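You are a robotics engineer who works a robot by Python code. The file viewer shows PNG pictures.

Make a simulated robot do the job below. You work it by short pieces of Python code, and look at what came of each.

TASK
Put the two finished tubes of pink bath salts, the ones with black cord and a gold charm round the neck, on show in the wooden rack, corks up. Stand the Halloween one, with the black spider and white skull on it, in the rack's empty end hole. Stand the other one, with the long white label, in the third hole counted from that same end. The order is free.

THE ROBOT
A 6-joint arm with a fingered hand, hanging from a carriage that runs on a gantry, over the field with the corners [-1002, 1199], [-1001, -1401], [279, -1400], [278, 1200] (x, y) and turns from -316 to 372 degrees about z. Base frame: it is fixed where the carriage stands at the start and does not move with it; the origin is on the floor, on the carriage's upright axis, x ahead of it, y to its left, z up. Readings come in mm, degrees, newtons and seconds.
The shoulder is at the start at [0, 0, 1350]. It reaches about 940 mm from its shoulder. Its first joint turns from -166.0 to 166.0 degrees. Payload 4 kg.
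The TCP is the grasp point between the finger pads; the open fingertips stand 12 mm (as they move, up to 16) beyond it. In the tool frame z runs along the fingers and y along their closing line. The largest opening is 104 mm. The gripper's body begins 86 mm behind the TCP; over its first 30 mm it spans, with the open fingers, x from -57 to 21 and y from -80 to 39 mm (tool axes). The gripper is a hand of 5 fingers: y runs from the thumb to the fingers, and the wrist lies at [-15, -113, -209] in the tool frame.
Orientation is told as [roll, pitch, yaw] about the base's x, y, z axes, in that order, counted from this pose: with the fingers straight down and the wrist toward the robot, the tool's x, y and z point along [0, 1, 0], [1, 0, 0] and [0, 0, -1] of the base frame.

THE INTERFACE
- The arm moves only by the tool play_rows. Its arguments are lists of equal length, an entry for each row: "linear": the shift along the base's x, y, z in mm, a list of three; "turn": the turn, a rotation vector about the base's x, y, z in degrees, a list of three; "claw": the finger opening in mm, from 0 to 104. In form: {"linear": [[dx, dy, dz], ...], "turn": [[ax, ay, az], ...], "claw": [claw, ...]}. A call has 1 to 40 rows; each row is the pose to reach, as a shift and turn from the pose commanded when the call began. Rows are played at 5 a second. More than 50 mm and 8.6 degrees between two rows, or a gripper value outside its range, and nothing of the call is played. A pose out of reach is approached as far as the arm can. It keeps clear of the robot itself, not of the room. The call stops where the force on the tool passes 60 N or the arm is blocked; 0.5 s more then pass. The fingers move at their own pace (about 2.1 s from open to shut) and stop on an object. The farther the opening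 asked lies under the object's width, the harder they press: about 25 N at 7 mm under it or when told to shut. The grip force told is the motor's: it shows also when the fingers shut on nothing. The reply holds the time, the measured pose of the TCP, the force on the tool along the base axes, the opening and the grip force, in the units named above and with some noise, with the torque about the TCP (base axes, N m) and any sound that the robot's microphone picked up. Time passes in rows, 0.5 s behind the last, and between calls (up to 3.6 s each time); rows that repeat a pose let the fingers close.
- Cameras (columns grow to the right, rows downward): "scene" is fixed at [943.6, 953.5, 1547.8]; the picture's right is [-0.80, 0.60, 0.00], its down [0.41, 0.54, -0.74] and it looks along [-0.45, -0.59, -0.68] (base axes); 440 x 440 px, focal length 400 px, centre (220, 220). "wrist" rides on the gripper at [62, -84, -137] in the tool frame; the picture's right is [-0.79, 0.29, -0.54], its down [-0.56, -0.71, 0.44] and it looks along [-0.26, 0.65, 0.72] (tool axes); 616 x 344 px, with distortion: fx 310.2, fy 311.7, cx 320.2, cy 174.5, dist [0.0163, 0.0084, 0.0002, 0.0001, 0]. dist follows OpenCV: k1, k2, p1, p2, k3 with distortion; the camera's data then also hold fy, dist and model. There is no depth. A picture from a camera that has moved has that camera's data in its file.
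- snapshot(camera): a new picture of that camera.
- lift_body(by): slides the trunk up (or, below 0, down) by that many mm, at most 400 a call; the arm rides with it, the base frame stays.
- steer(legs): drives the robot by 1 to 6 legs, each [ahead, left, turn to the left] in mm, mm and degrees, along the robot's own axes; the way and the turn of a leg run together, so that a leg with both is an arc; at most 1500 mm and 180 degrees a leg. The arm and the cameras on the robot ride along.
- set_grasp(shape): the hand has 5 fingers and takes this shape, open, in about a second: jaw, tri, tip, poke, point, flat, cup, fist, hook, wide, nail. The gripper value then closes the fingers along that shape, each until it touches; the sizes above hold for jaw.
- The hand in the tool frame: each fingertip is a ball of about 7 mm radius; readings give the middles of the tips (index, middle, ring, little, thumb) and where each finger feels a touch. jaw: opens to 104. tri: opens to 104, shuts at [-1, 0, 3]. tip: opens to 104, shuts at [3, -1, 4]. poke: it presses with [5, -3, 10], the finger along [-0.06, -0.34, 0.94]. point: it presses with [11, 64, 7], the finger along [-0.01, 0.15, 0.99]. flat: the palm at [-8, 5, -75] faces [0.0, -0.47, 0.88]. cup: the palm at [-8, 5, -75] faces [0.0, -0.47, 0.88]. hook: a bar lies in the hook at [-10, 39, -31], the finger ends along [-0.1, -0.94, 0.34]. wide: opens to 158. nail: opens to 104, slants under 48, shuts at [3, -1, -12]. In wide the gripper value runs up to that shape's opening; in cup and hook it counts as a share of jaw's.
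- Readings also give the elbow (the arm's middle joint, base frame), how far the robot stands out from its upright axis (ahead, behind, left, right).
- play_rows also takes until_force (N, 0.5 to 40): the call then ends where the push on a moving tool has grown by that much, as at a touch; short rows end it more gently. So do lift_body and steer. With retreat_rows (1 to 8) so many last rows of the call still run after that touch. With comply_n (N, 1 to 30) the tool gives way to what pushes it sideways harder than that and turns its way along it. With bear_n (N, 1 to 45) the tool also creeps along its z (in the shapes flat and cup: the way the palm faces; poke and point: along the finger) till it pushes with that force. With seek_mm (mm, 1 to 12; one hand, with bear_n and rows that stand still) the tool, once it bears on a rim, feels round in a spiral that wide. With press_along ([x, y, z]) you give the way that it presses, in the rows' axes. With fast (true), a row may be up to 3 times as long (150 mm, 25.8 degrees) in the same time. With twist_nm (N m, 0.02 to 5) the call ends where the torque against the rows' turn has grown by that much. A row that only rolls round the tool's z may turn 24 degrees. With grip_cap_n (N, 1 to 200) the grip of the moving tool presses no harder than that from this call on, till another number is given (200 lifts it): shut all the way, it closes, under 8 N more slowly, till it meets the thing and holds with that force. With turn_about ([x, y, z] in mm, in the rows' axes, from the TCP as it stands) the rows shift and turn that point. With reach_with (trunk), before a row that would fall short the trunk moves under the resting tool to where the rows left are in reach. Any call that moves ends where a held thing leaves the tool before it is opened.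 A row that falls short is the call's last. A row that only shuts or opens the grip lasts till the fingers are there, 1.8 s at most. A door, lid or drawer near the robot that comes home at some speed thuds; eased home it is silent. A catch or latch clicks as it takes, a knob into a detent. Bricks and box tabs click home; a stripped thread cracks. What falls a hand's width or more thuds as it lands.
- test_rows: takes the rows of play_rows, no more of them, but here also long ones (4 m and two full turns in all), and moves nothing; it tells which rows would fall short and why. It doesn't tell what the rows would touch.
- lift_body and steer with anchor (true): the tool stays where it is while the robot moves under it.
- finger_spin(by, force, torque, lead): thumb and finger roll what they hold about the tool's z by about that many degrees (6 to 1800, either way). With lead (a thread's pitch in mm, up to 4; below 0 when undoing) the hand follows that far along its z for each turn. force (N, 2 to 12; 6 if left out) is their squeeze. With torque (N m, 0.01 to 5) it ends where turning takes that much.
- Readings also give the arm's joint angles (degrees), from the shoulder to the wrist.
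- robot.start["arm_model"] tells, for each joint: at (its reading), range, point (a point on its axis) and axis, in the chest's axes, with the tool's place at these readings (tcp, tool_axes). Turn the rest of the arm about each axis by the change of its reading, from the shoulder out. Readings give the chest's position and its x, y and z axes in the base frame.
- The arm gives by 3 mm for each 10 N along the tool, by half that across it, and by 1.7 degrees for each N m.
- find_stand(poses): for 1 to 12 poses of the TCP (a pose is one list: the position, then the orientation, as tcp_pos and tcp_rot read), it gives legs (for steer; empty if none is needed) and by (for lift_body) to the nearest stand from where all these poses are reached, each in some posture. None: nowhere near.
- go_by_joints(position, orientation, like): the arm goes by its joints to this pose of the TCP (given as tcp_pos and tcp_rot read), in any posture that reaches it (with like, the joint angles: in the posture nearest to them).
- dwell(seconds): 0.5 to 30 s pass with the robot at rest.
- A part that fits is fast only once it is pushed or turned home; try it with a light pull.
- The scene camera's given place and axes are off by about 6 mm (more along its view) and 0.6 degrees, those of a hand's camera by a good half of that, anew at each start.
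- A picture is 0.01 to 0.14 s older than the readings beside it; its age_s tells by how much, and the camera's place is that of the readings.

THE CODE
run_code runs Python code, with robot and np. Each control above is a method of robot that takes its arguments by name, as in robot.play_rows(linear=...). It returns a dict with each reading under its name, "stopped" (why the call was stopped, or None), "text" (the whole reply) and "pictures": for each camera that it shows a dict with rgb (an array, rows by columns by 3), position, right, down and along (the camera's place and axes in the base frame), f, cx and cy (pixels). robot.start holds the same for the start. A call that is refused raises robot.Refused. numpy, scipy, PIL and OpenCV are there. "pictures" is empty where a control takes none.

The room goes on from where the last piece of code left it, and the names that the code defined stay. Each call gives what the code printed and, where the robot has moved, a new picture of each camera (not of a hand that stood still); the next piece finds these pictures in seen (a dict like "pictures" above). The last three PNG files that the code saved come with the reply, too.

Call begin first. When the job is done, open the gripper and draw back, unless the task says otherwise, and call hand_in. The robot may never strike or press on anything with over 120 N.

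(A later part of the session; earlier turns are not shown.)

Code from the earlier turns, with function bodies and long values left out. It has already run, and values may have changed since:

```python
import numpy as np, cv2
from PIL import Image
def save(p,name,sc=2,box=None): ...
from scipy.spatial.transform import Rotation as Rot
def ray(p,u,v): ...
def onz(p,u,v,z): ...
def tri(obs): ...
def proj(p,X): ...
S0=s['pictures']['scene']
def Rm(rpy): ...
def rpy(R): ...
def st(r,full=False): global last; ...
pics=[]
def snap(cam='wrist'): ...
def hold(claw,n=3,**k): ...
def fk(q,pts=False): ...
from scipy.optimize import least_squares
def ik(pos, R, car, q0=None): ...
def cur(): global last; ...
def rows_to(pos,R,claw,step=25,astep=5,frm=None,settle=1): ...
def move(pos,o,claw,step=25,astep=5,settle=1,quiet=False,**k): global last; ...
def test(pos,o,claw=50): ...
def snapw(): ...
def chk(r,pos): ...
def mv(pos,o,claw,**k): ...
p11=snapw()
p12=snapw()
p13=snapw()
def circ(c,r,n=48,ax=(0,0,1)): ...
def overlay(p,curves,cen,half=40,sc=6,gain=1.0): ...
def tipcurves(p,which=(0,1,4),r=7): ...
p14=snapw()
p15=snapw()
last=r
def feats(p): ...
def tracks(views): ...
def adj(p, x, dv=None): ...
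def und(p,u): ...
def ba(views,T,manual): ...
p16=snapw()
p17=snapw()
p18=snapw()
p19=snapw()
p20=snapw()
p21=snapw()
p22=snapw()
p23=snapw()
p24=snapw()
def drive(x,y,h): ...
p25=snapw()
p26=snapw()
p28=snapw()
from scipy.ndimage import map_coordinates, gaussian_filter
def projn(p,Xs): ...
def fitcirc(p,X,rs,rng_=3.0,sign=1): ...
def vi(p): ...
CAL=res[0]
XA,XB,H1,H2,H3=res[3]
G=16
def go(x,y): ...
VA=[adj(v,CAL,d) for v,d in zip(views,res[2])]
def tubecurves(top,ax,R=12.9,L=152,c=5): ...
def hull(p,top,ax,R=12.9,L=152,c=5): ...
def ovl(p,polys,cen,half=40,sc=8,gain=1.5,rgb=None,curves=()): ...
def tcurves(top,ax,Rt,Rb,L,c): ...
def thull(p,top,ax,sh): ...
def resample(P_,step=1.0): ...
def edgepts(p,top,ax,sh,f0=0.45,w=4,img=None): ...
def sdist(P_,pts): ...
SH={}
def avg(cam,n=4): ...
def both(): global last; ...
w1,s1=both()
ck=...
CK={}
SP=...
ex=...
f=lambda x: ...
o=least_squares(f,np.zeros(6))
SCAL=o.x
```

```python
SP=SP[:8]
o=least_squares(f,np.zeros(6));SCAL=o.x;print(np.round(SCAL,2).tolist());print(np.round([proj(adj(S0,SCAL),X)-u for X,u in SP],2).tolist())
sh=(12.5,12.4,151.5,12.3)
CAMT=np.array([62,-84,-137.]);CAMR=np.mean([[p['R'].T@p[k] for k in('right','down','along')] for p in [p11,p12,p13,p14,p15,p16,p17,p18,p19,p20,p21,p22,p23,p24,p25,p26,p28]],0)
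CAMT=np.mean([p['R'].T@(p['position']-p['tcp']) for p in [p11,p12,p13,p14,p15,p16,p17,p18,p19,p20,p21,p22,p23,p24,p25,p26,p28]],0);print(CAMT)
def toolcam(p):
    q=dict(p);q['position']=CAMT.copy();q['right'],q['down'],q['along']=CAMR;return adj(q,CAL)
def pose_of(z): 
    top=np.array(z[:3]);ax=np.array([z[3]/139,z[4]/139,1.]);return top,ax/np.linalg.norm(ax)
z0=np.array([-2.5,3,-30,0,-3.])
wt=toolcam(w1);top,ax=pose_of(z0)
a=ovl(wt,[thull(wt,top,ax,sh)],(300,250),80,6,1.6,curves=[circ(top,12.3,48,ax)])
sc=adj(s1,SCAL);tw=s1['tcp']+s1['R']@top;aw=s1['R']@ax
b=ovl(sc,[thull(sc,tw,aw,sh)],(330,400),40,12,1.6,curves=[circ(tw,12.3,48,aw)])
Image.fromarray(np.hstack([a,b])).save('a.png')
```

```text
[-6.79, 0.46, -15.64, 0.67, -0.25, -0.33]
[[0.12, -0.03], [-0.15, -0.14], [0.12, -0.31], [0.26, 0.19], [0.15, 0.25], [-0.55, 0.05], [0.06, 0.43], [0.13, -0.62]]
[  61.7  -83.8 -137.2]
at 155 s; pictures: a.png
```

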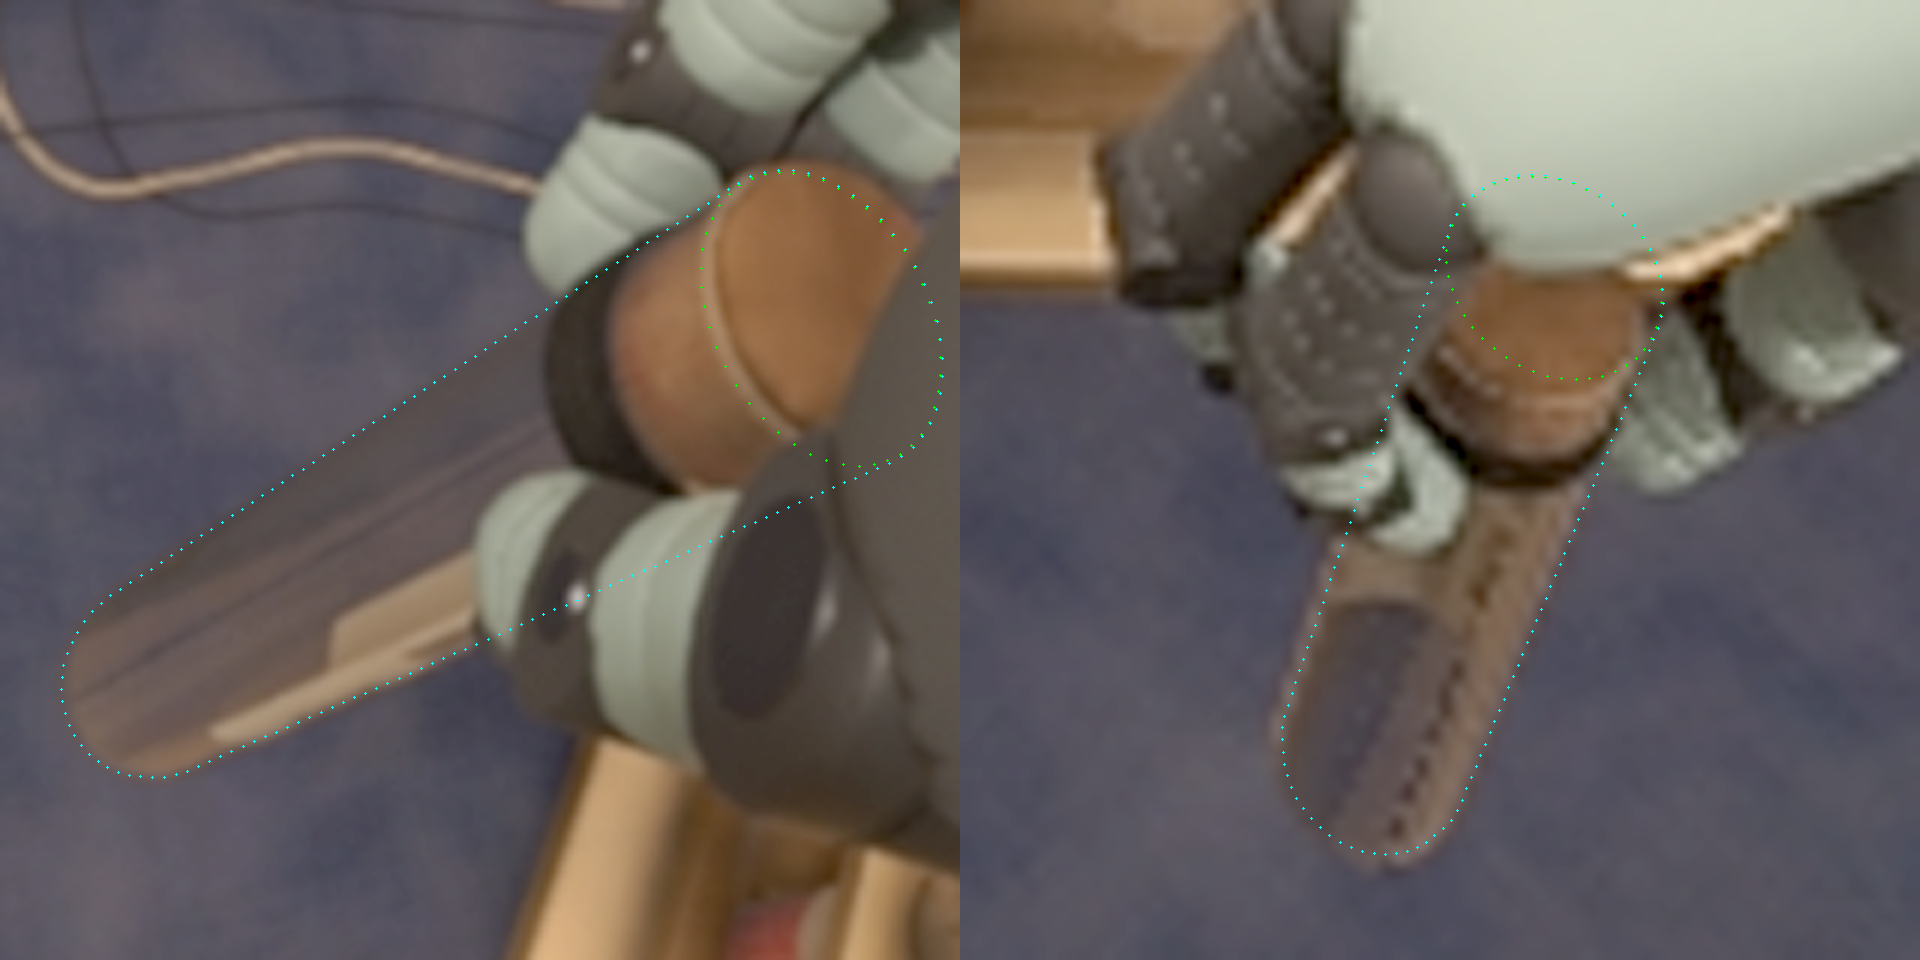

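```python
def fit_inhand(w,z0,sh,toparc,cen,show=True):
    wt=toolcam(w);top,ax=pose_of(z0)
    E=edgepts(wt,top,ax,sh,f0=0.45,w=3);E=E[E[:,0]<295]
    def f(z):
        top,ax=pose_of(z);g=top+ax*(2-top[2])
        return np.r_[sdist(thull(wt,top,ax,sh),E)/.5*0.4,sdist(projn(wt,circ(top,12.2,90,ax)),toparc)/.5,(g[:2]-cen)/0.8]
    o=least_squares(f,z0,loss='soft_l1',jac=lambda z:np.array([(f(z+np.eye(5)[i]*.1)-f(z-np.eye(5)[i]*.1))/.2 for i in range(5)]).T)
    return o.x
def touchcen(r):
    t=np.array([r['touch'][i][:2] for i in (0,1,4)],float)
    return least_squares(lambda c:np.linalg.norm(t-c,axis=1)-12.5,[0,2]).x
arc=np.array([(716,270),(722,320),(745,370),(790,415),(728,205),(760,170),(810,162),(870,185),(910,225)])/6+[220,170]
cen=touchcen(last);print(cen)
zA=fit_inhand(w1,z0,sh,arc,cen);print(np.round(zA,2).tolist())
def pose_for(z,foot,yaw,L=151.5):
    # hand pose with the tube upright and its tip at foot
    top,ax=pose_of(z);R=Rm([0,0,yaw]);a=R@ax;v=np.cross(a,[0,0,-1])
    R=Rot.from_rotvec(v/np.linalg.norm(v)*np.arcsin(np.linalg.norm(v))).as_matrix()@R
    return np.array(foot)-R@(top+ax*L),R
p_,R_=pose_for(zA,H3+[0,0,8],-105);print(p_,rpy(R_))
mv((560,830,1005),[0,0,-55],G,step=12,astep=3)
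mv((530,765,1000),[0,0,-85],G,step=10,astep=3)
mv(p_+[0,0,20],R_,G,step=6,astep=3)
mv(p_,R_,G,step=5)
w2,s2=both();print(last['text'])
def show(w,s_,z,Hh,sh=sh):
    wt=toolcam(w);top,ax=pose_of(z);wc=adj(w,CAL)
    a=ovl(wc,[thull(wt,top,ax,sh)],(245,283),40,11,1.2,curves=[circ(Hh,13.75)])
    a0=overlay(wc,[],(245,283),40,11,1.2)
    sc=adj(s_,SCAL);tw=s_['tcp']+s_['R']@top;aw=s_['R']@ax;c=proj(sc,Hh+[0,0,10])
    b=ovl(sc,[thull(sc,tw,aw,sh)],c,22,20,1.2,curves=[circ(Hh,13.75)]);b0=overlay(sc,[],c,22,20,1.2)
    Image.fromarray(np.hstack([a,b])).save('a.png');Image.fromarray(np.hstack([a0,b0])).save('b.png')
    print('foot',tw+aw*sh[2]-Hh,'axis',np.round(aw,3).tolist())
show(w2,s2,zA,H3)
```

```text
[-3.3  2.2]
[-2.1, 2.65, -32.61, -0.03, -2.87]
[557.5 727.5 971.9] [   0.    -1.2 -105. ]
{'stopped': None, 'tcp_pos': [559.1, 830.4, 1004.5], 'tcp_rot': [0.3, -0.3, -55.0], 'contact_force': [0.1, -0.2, 0.1], 'finger_gap': 21.0, 'finger_force': 12.1, 'joint angles': [-8.1, -1.9, 0.0, 104.3, 5.4, -65.0, -1.5], 'robot x, y, heading': [268.0, 1189.2, -59.1], 'elbow': [282.3, 1171.9, 1179.5]}
{'stopped': None, 'tcp_pos': [530.8, 763.4, 998.9], 'tcp_rot': [-0.2, 0.2, -84.8], 'contact_force': [0.6, 0.1, -0.4], 'finger_gap': 20.6, 'finger_force': 11.5, 'joint angles': [-15.3, 9.1, 0.0, 91.7, 53.7, -60.4, -14.8], 'robot x, y, heading': [268.0, 1189.2, -59.1], 'elbow': [336.8, 1126.5, 1192.8]}
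{'stopped': None, 'tcp_pos': [558.6, 728.4, 994.3], 'tcp_rot': [-0.1, -1.0, -104.8], 'contact_force': [0.2, -0.5, -0.7], 'finger_gap': 20.6, 'finger_force': 12.2, 'joint angles': [-19.6, 22.8, 0.0, 69.8, 68.7, -53.0, -4.1], 'robot x, y, heading': [268.0, 1189.2, -59.1], 'elbow': [407.2, 1076.9, 1225.3]}
{'stopped': None, 'tcp_pos': [557.6, 726.7, 971.8], 'tcp_rot': [0.4, -1.2, -105.2], 'contact_force': [-0.1, 0.1, -0.8], 'finger_gap': 21.0, 'finger_force': 12.0, 'joint angles': [-19.1, 22.1, 0.0, 66.2, 63.2, -51.1, 2.9], 'robot x, y, heading': [268.0, 1189.2, -59.1], 'elbow': [401.5, 1075.7, 1222.7]}
time_s: 164.2
tcp_pos: [557.4, 726.8, 971.8]
tcp_rot: [0.4, -1.2, -105.2]
contact_force: [0.5, -0.3, 0.0]
mean force: [-0.2, 0.37, -0.42]
torque: [0.0, 0.0, -0.02]
finger_gap: 21.0
finger_force: 11.6
shape: tri
fingertips: [[7.7, 15.6, 3.0], [-10.4, 17.8, 3.0], [-27.1, -3.7, -65.6], [-43.1, -7.4, -70.4], [0.9, -15.3, 2.1]]
touch: [[4.3, 13.1, 3.1], [-7.8, 13.7, 1.9], -, -, [0.2, -9.3, 1.4]]
joint angles: [-19.1, 22.1, 0.0, 66.2, 63.2, -51.1, 2.9]
elbow: [401.5, 1075.7, 1222.7]
trunk travel left (down, up): [-588.0, 10.0]
robot x, y, heading: [268.0, 1189.2, -59.1]
stands out: [590.0, 94.0, 191.0, 94.0]
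chest position: [267.1, 1188.8, 1558.6]
chest axes: [[0.5161, -0.8565, 0.0], [0.8565, 0.5161, 0.0], [0.0, 0.0, 1.0]]
foot [ 0.6 -0.9  7.9] axis [0.006, -0.002, -1.0]
at 164 s; pictures: scene, wrist, a.png, b.png
```

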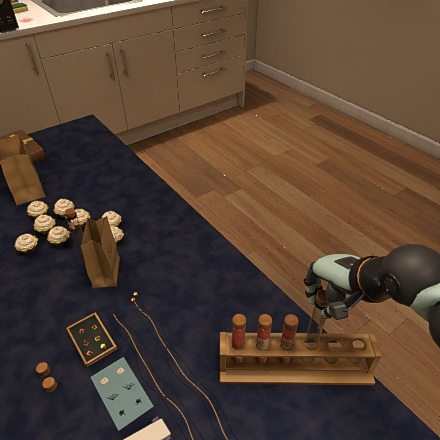

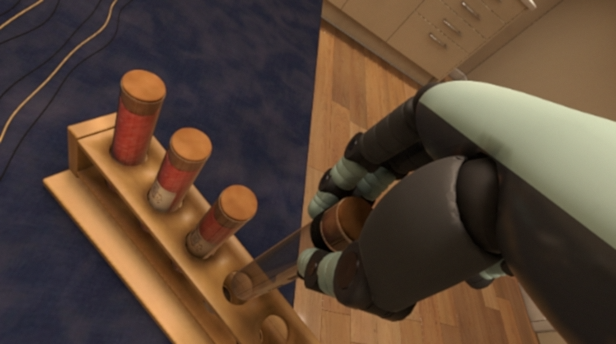

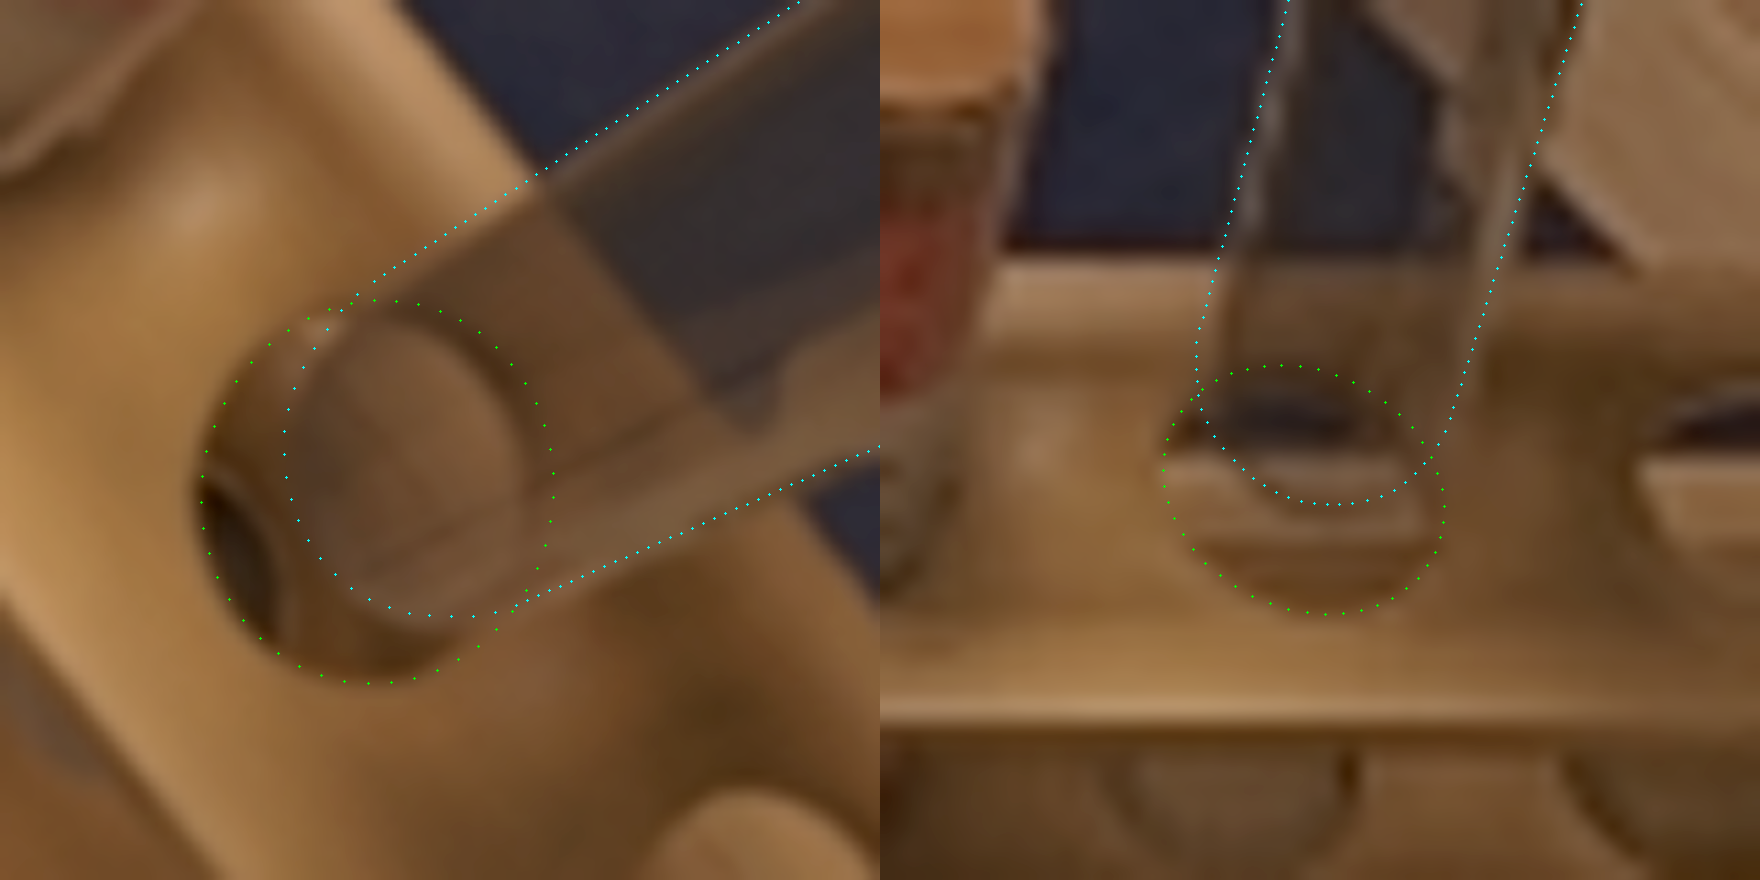

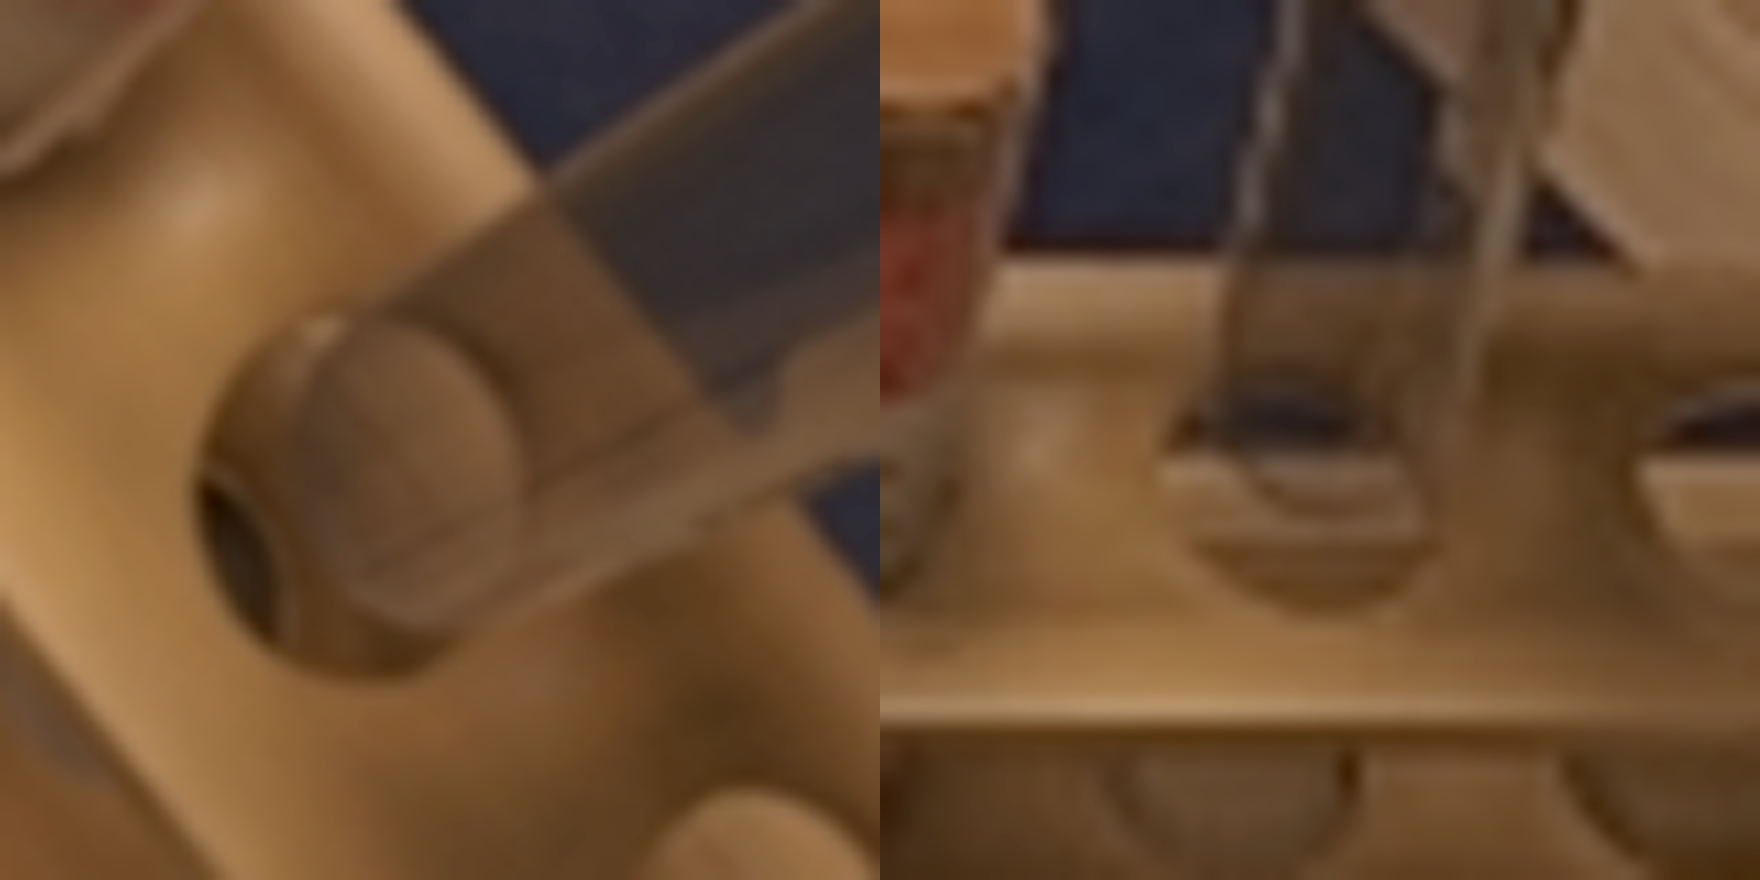

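```python
def rel(d,claw,step=2,settle=2,turn=(0,0,0),**k):
    global last
    d=np.array(d,float);n=max(1,int(np.ceil(np.linalg.norm(d)/step)));ts=[(i+1)/n for i in range(n)]+[1]*settle
    r=robot.play_rows(linear=[(d*t).tolist() for t in ts],turn=[(np.array(turn)*t).tolist() for t in ts],claw=[claw]*len(ts),**k);last=r
    print(r['stopped'],r['tcp_pos'],r['tcp_rot'],'F',r['contact_force'],r.get('mean force'),'T',r['torque'],r['finger_gap'],r['finger_force'],r.get('touch'))
    return r
r=rel([0,0,-24],G,step=1.5,until_force=2.5);print(r['text'])
w3,s3=both();show(w3,s3,zA,H3)
```

```text
None [557.8, 726.5, 946.4] [0.4, -1.2, -105.2] F [-0.4, -0.3, -0.4] [-0.19, -0.11, -0.34] T [0.0, 0.02, -0.02] 21.9 12.2 [[3.6, 13.6, 1.7], [-7.6, 14.0, 2.6], None, None, [0.1, -9.5, 1.3]]
time_s: 168.3
tcp_pos: [557.8, 726.5, 946.4]
tcp_rot: [0.4, -1.2, -105.2]
contact_force: [-0.4, -0.3, -0.4]
mean force: [-0.19, -0.11, -0.34]
torque: [0.0, 0.02, -0.02]
finger_gap: 21.9
finger_force: 12.2
shape: tri
fingertips: [[7.7, 15.6, 3.0], [-10.4, 17.8, 3.0], [-27.1, -3.7, -65.6], [-43.1, -7.4, -70.4], [-0.5, -15.2, 1.9]]
touch: [[3.6, 13.6, 1.7], [-7.6, 14.0, 2.6], -, -, [0.1, -9.5, 1.3]]
joint angles: [-18.7, 21.9, 0.0, 61.7, 57.8, -48.7, 9.4]
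elbow: [400.6, 1078.6, 1223.6]
joints allow a turn about the tool's z of: [30.0, -120.0]
trunk travel left (down, up): [-588.0, 10.0]
robot x, y, heading: [268.0, 1189.2, -59.1]
stands out: [590.0, 94.0, 187.0, 94.0]
chest position: [267.1, 1188.8, 1558.6]
chest axes: [[0.5161, -0.8565, 0.0], [0.8565, 0.5161, 0.0], [0.0, 0.0, 1.0]]
foot [  1.2   0.3 -17. ] axis [0.006, -0.002, -1.0]
at 169 s; pictures: scene, wrist, a.png, b.png
```

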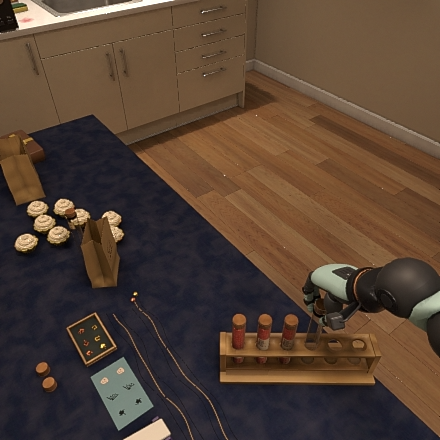

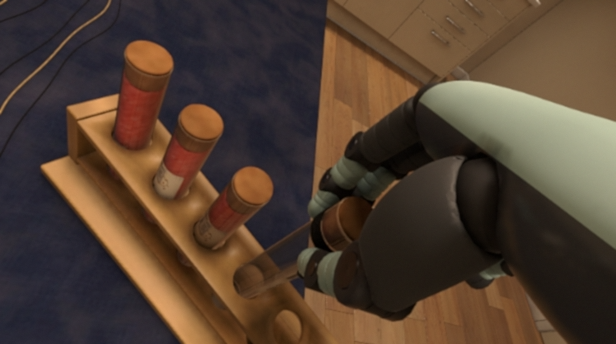

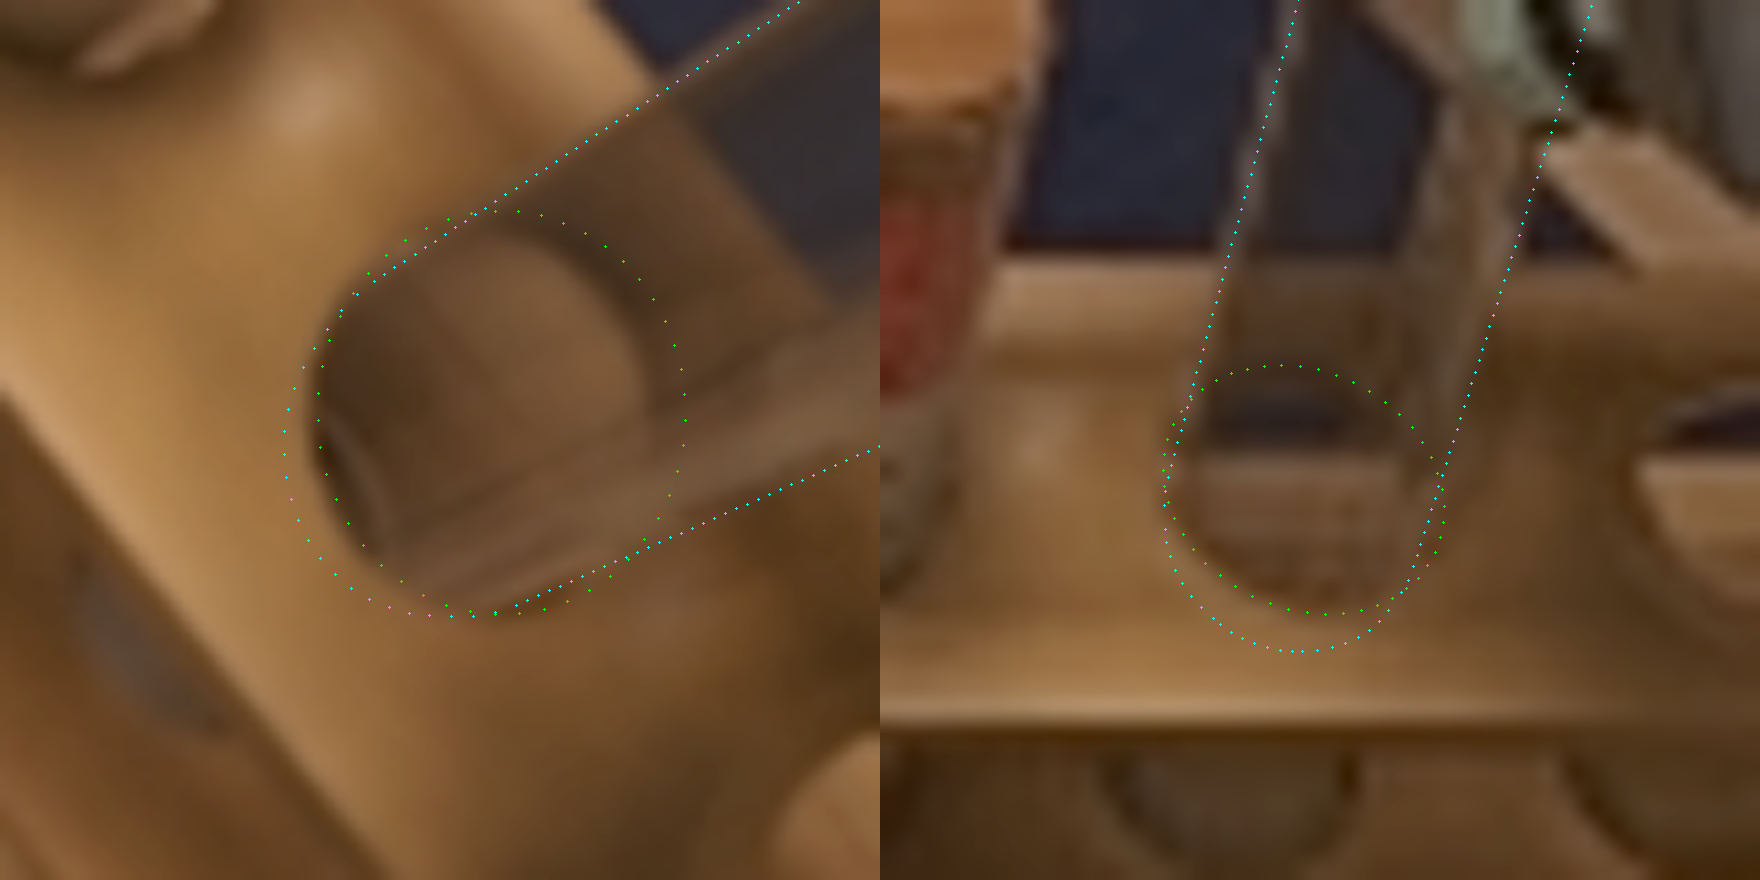

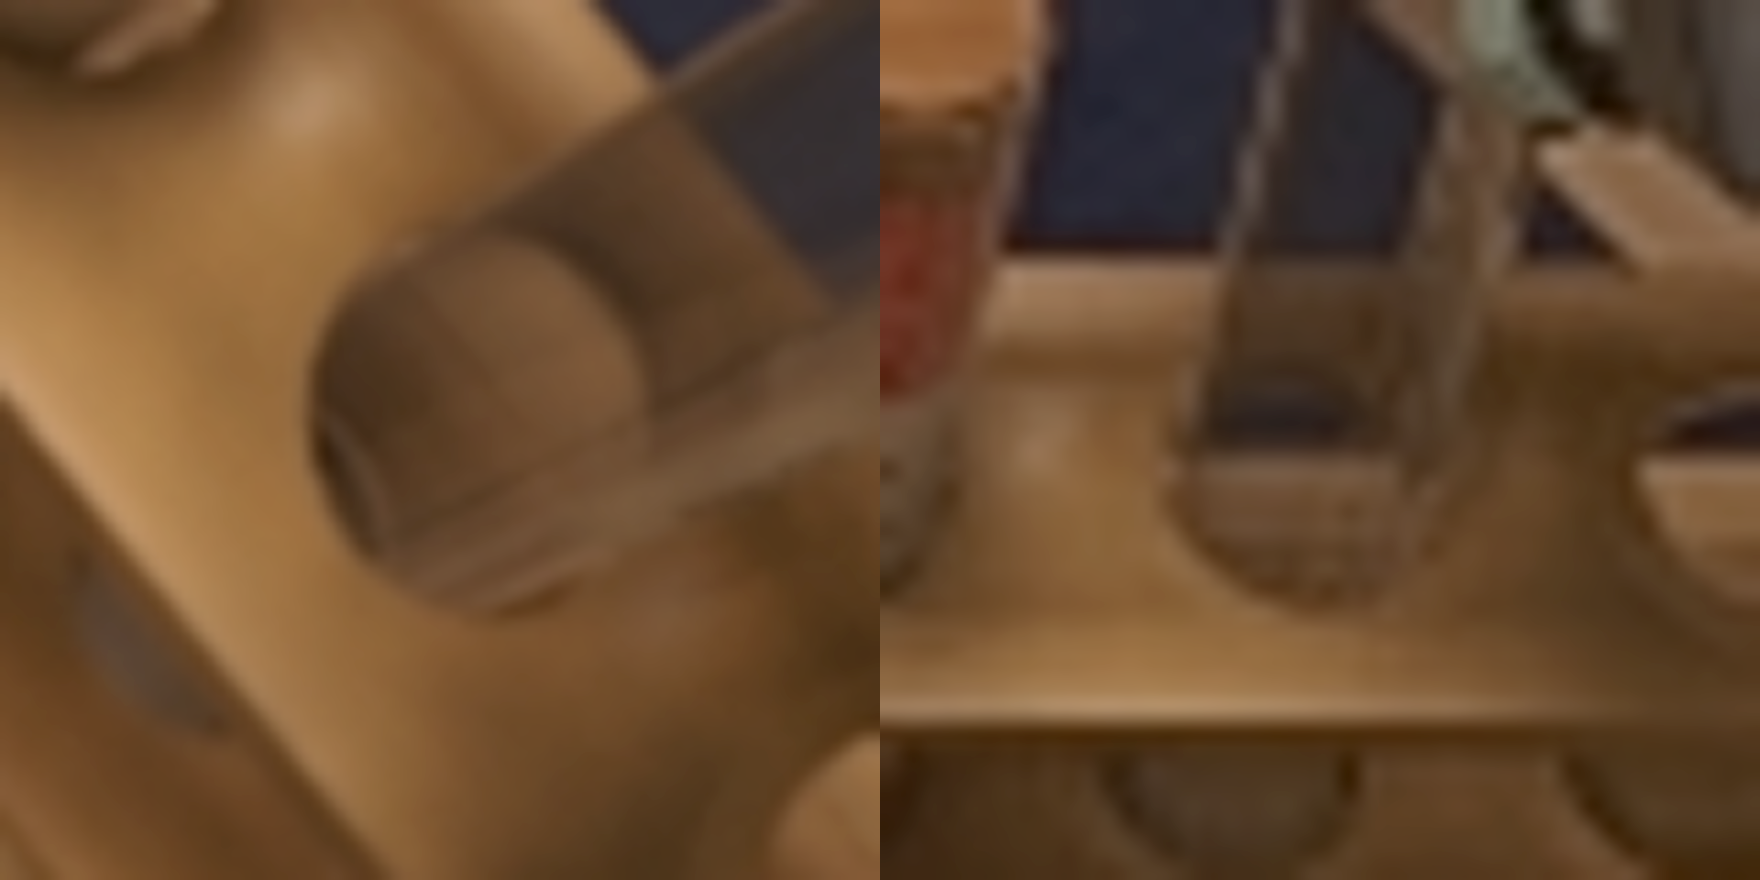

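```python
r=rel([0,0,-36],G,step=1.5,until_force=2.5)
w4,s4=both();save(w4,'a.png',2);save(s4,'b.png',7,(250,260,390,400))
```

```text
None [557.9, 725.4, 911.3] [0.4, -1.2, -105.3] F [1.2, -0.6, -0.5] [-0.01, 0.08, -0.41] T [0.0, -0.02, 0.0] 21.0 11.9 [[4.3, 13.2, 3.3], [-7.6, 13.7, 3.1], None, None, [0.0, -10.1, 0.3]]
at 175 s; pictures: scene, wrist, a.png, b.png
```

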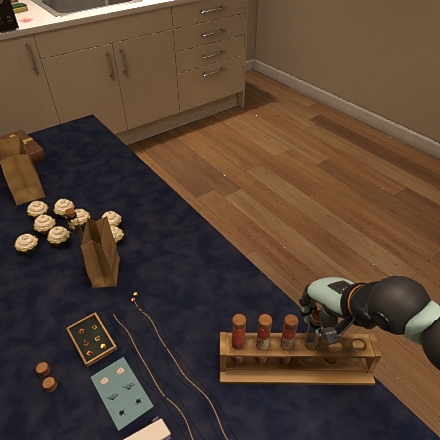

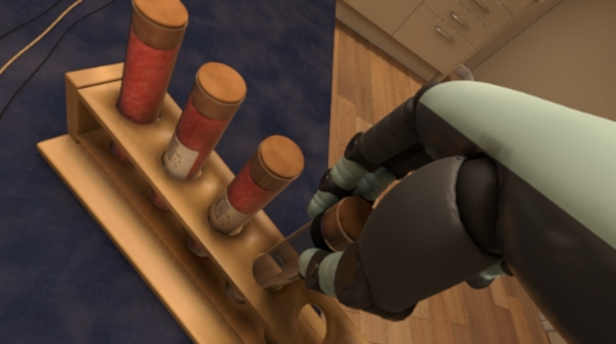

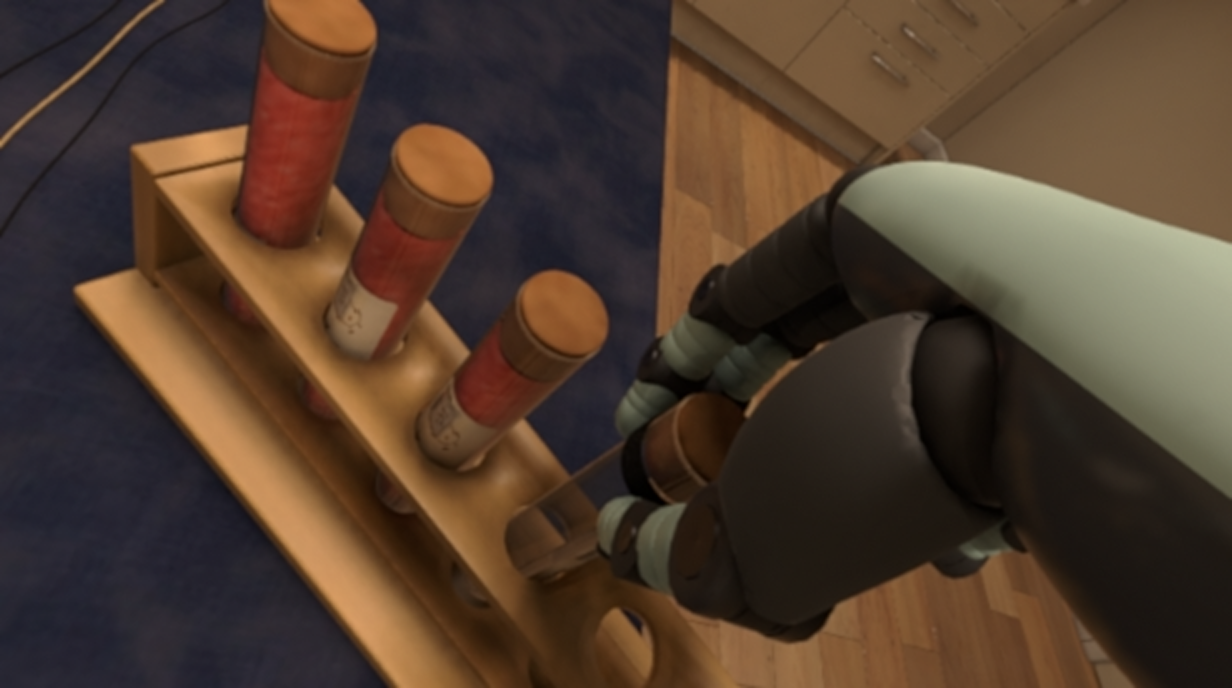

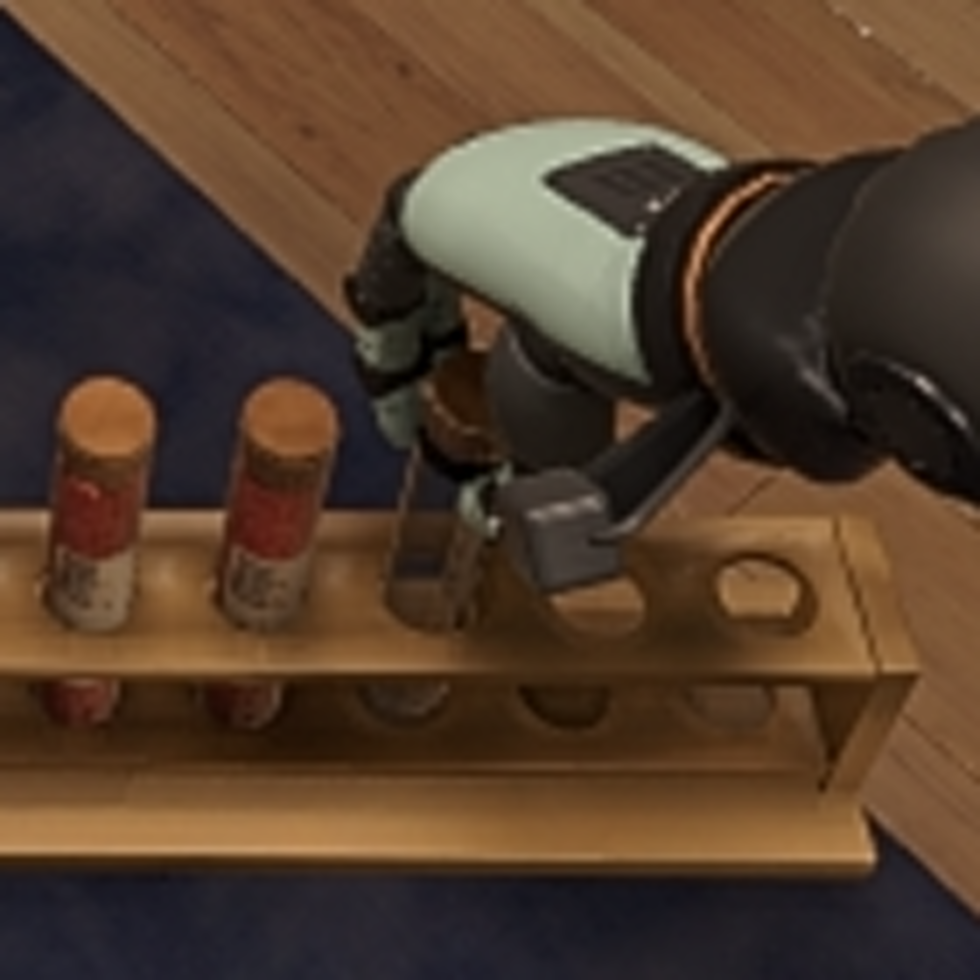

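```python
r=rel([0,0,-22],G,step=1.0,until_force=2.0);print(r['text'])
w5,s5=both();print(last['text']);save(w5,'a.png',2);save(s5,'b.png',7,(250,260,390,400))
```

```text
stopped in row 16: the force on the tool changed by as much as was asked; the commanded pose now lies on the row's line, as far along as the tool got [557.6, 726.2, 898.3] [0.4, -1.2, -105.2] F [0.4, 0.4, 1.0] None T [0.02, -0.01, 0.0] 21.0 12.3 [[3.9, 13.0, 3.0], [-8.6, 14.1, 2.9], None, None, [-0.1, -10.5, 1.5]]
time_s: 178.4
tcp_pos: [557.6, 726.2, 898.3]
tcp_rot: [0.4, -1.2, -105.2]
contact_force: [0.4, 0.4, 1.0]
torque: [0.02, -0.01, 0.0]
finger_gap: 21.0
finger_force: 12.3
shape: tri
fingertips: [[7.8, 16.0, 2.9], [-10.4, 17.8, 3.0], [-27.1, -3.7, -65.6], [-43.1, -7.4, -70.4], [0.0, -14.7, 2.1]]
touch: [[3.9, 13.0, 3.0], [-8.6, 14.1, 2.9], -, -, [-0.1, -10.5, 1.5]]
joint angles: [-17.7, 23.5, 0.0, 49.5, 48.4, -42.1, 21.2]
elbow: [405.3, 1071.6, 1227.0]
joints allow a turn about the tool's z of: [20.0, -110.0]
trunk travel left (down, up): [-588.0, 10.0]
robot x, y, heading: [268.0, 1189.2, -59.1]
stands out: [590.0, 94.0, 179.0, 94.0]
chest position: [267.1, 1188.8, 1558.6]
chest axes: [[0.5161, -0.8565, 0.0], [0.8565, 0.5161, 0.0], [0.0, 0.0, 1.0]]
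stopped in row 16: the force on the tool changed by as much as was asked; the commanded pose now lies on the row's line, as far along as the tool got
time_s: 178.9
tcp_pos: [557.6, 726.2, 898.3]
tcp_rot: [0.4, -1.2, -105.3]
contact_force: [0.0, 0.6, 1.4]
mean force: [-0.35, -0.01, 0.93]
torque: [0.0, 0.0, -0.01]
finger_gap: 21.0
finger_force: 12.6
shape: tri
fingertips: [[7.8, 16.0, 2.9], [-10.4, 17.8, 3.0], [-27.1, -3.7, -65.6], [-43.1, -7.4, -70.4], [0.0, -14.7, 2.1]]
touch: [[4.5, 13.2, 3.0], [-7.5, 14.5, 3.3], -, -, [0.7, -10.2, 0.8]]
joint angles: [-17.7, 23.5, 0.0, 49.5, 48.4, -42.1, 21.2]
elbow: [405.3, 1071.6, 1227.0]
trunk travel left (down, up): [-588.0, 10.0]
robot x, y, heading: [268.0, 1189.2, -59.1]
stands out: [590.0, 94.0, 179.0, 94.0]
chest position: [267.1, 1188.8, 1558.6]
chest axes: [[0.5161, -0.8565, 0.0], [0.8565, 0.5161, 0.0], [0.0, 0.0, 1.0]]
at 179 s; pictures: scene, wrist, a.png, b.png
```

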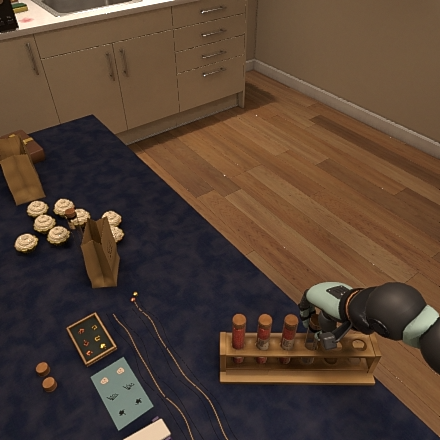

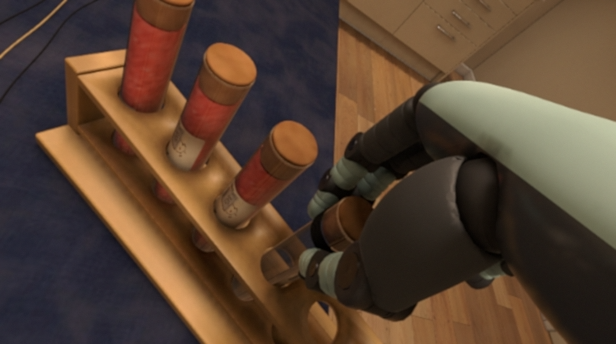

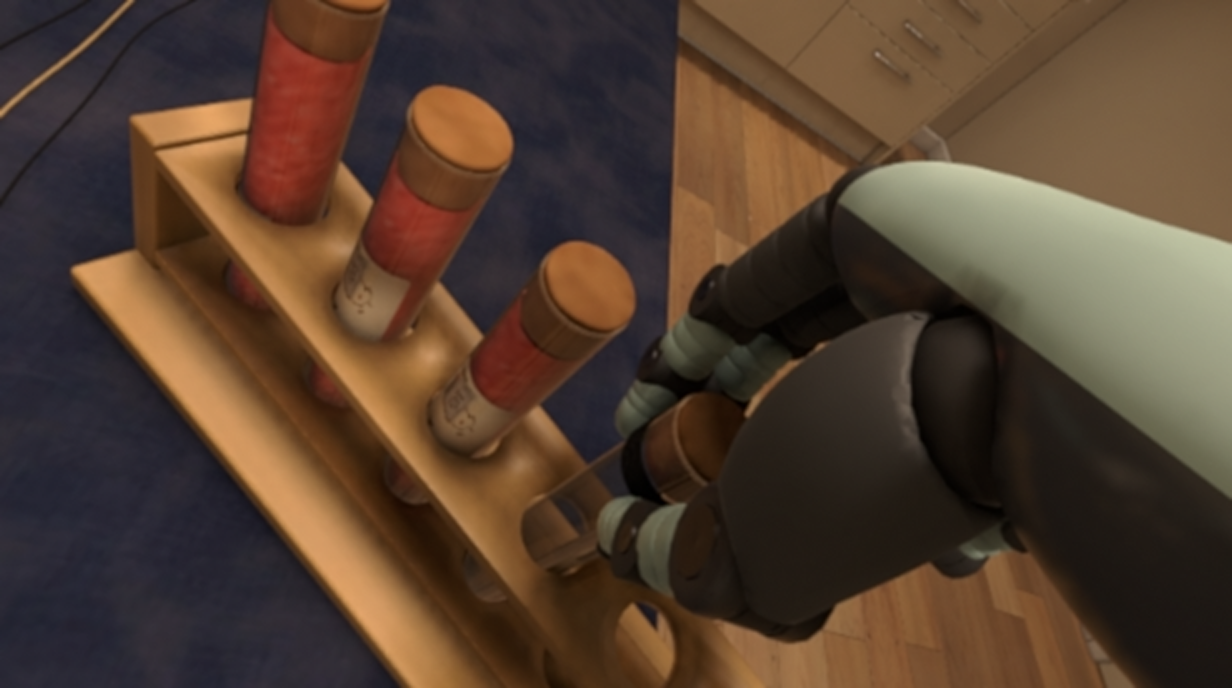

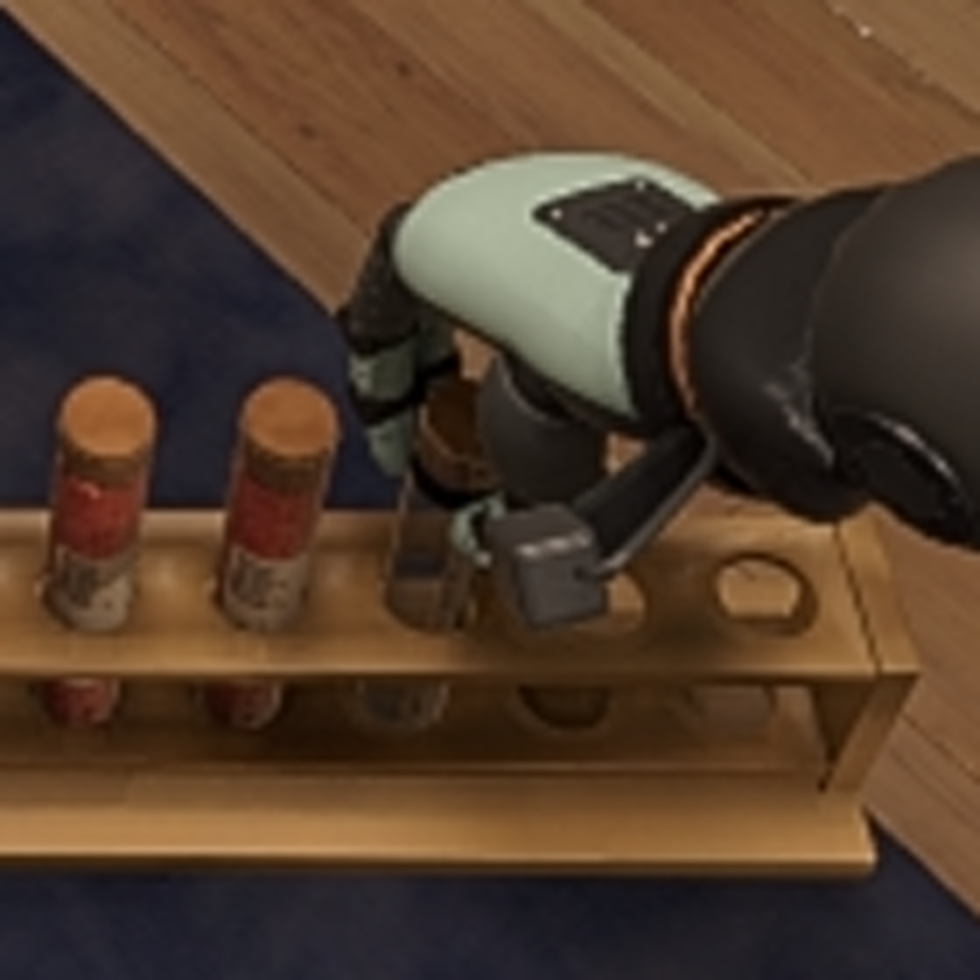

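```python
cl=[20,24,28,32,36,40,40,40]
r=st(robot.play_rows(linear=[[0,0,0]]*len(cl),turn=[[0,0,0]]*len(cl),claw=cl));print(r.get('touch'),r['fingertips'])
if r['finger_gap']>35 and not r.get('touch'):
    r=rel([0,0,50],40,step=4,until_force=3)
    if r['stopped'] is None: r=rel([0,0,40],40,step=10)
w6,s6=both();save(w6,'a.png',2);save(s6,'b.png',7,(250,260,390,400))
```

```text
{'stopped': None, 'tcp_pos': [557.6, 726.3, 898.2], 'tcp_rot': [0.4, -1.2, -105.3], 'contact_force': [-0.5, 0.1, -0.6], 'finger_gap': 40.8, 'finger_force': 0.1, 'joint angles': [-17.7, 23.5, 0.0, 49.4, 48.3, -42.1, 21.3], 'robot x, y, heading': [268.0, 1189.2, -59.1], 'elbow': [405.3, 1071.6, 1227.0]}
None [[7.9, 26.7, 3.0], [-9.4, 26.3, 3.8], [-26.6, -7.2, -54.5], [-42.0, -9.5, -61.9], [0.1, -26.9, 3.2]]
None [557.0, 727.9, 947.7] [0.4, -1.2, -105.3] F [0.5, -0.1, -0.2] [0.31, 0.16, -0.04] T [-0.04, -0.01, 0.0] 40.8 0.0 None
None [557.1, 728.8, 987.4] [0.4, -1.2, -105.2] F [-0.3, -0.2, -0.4] [-0.07, -0.06, 0.07] T [-0.05, -0.03, 0.0] 40.8 0.0 None
at 187 s; pictures: scene, wrist, a.png, b.png
```

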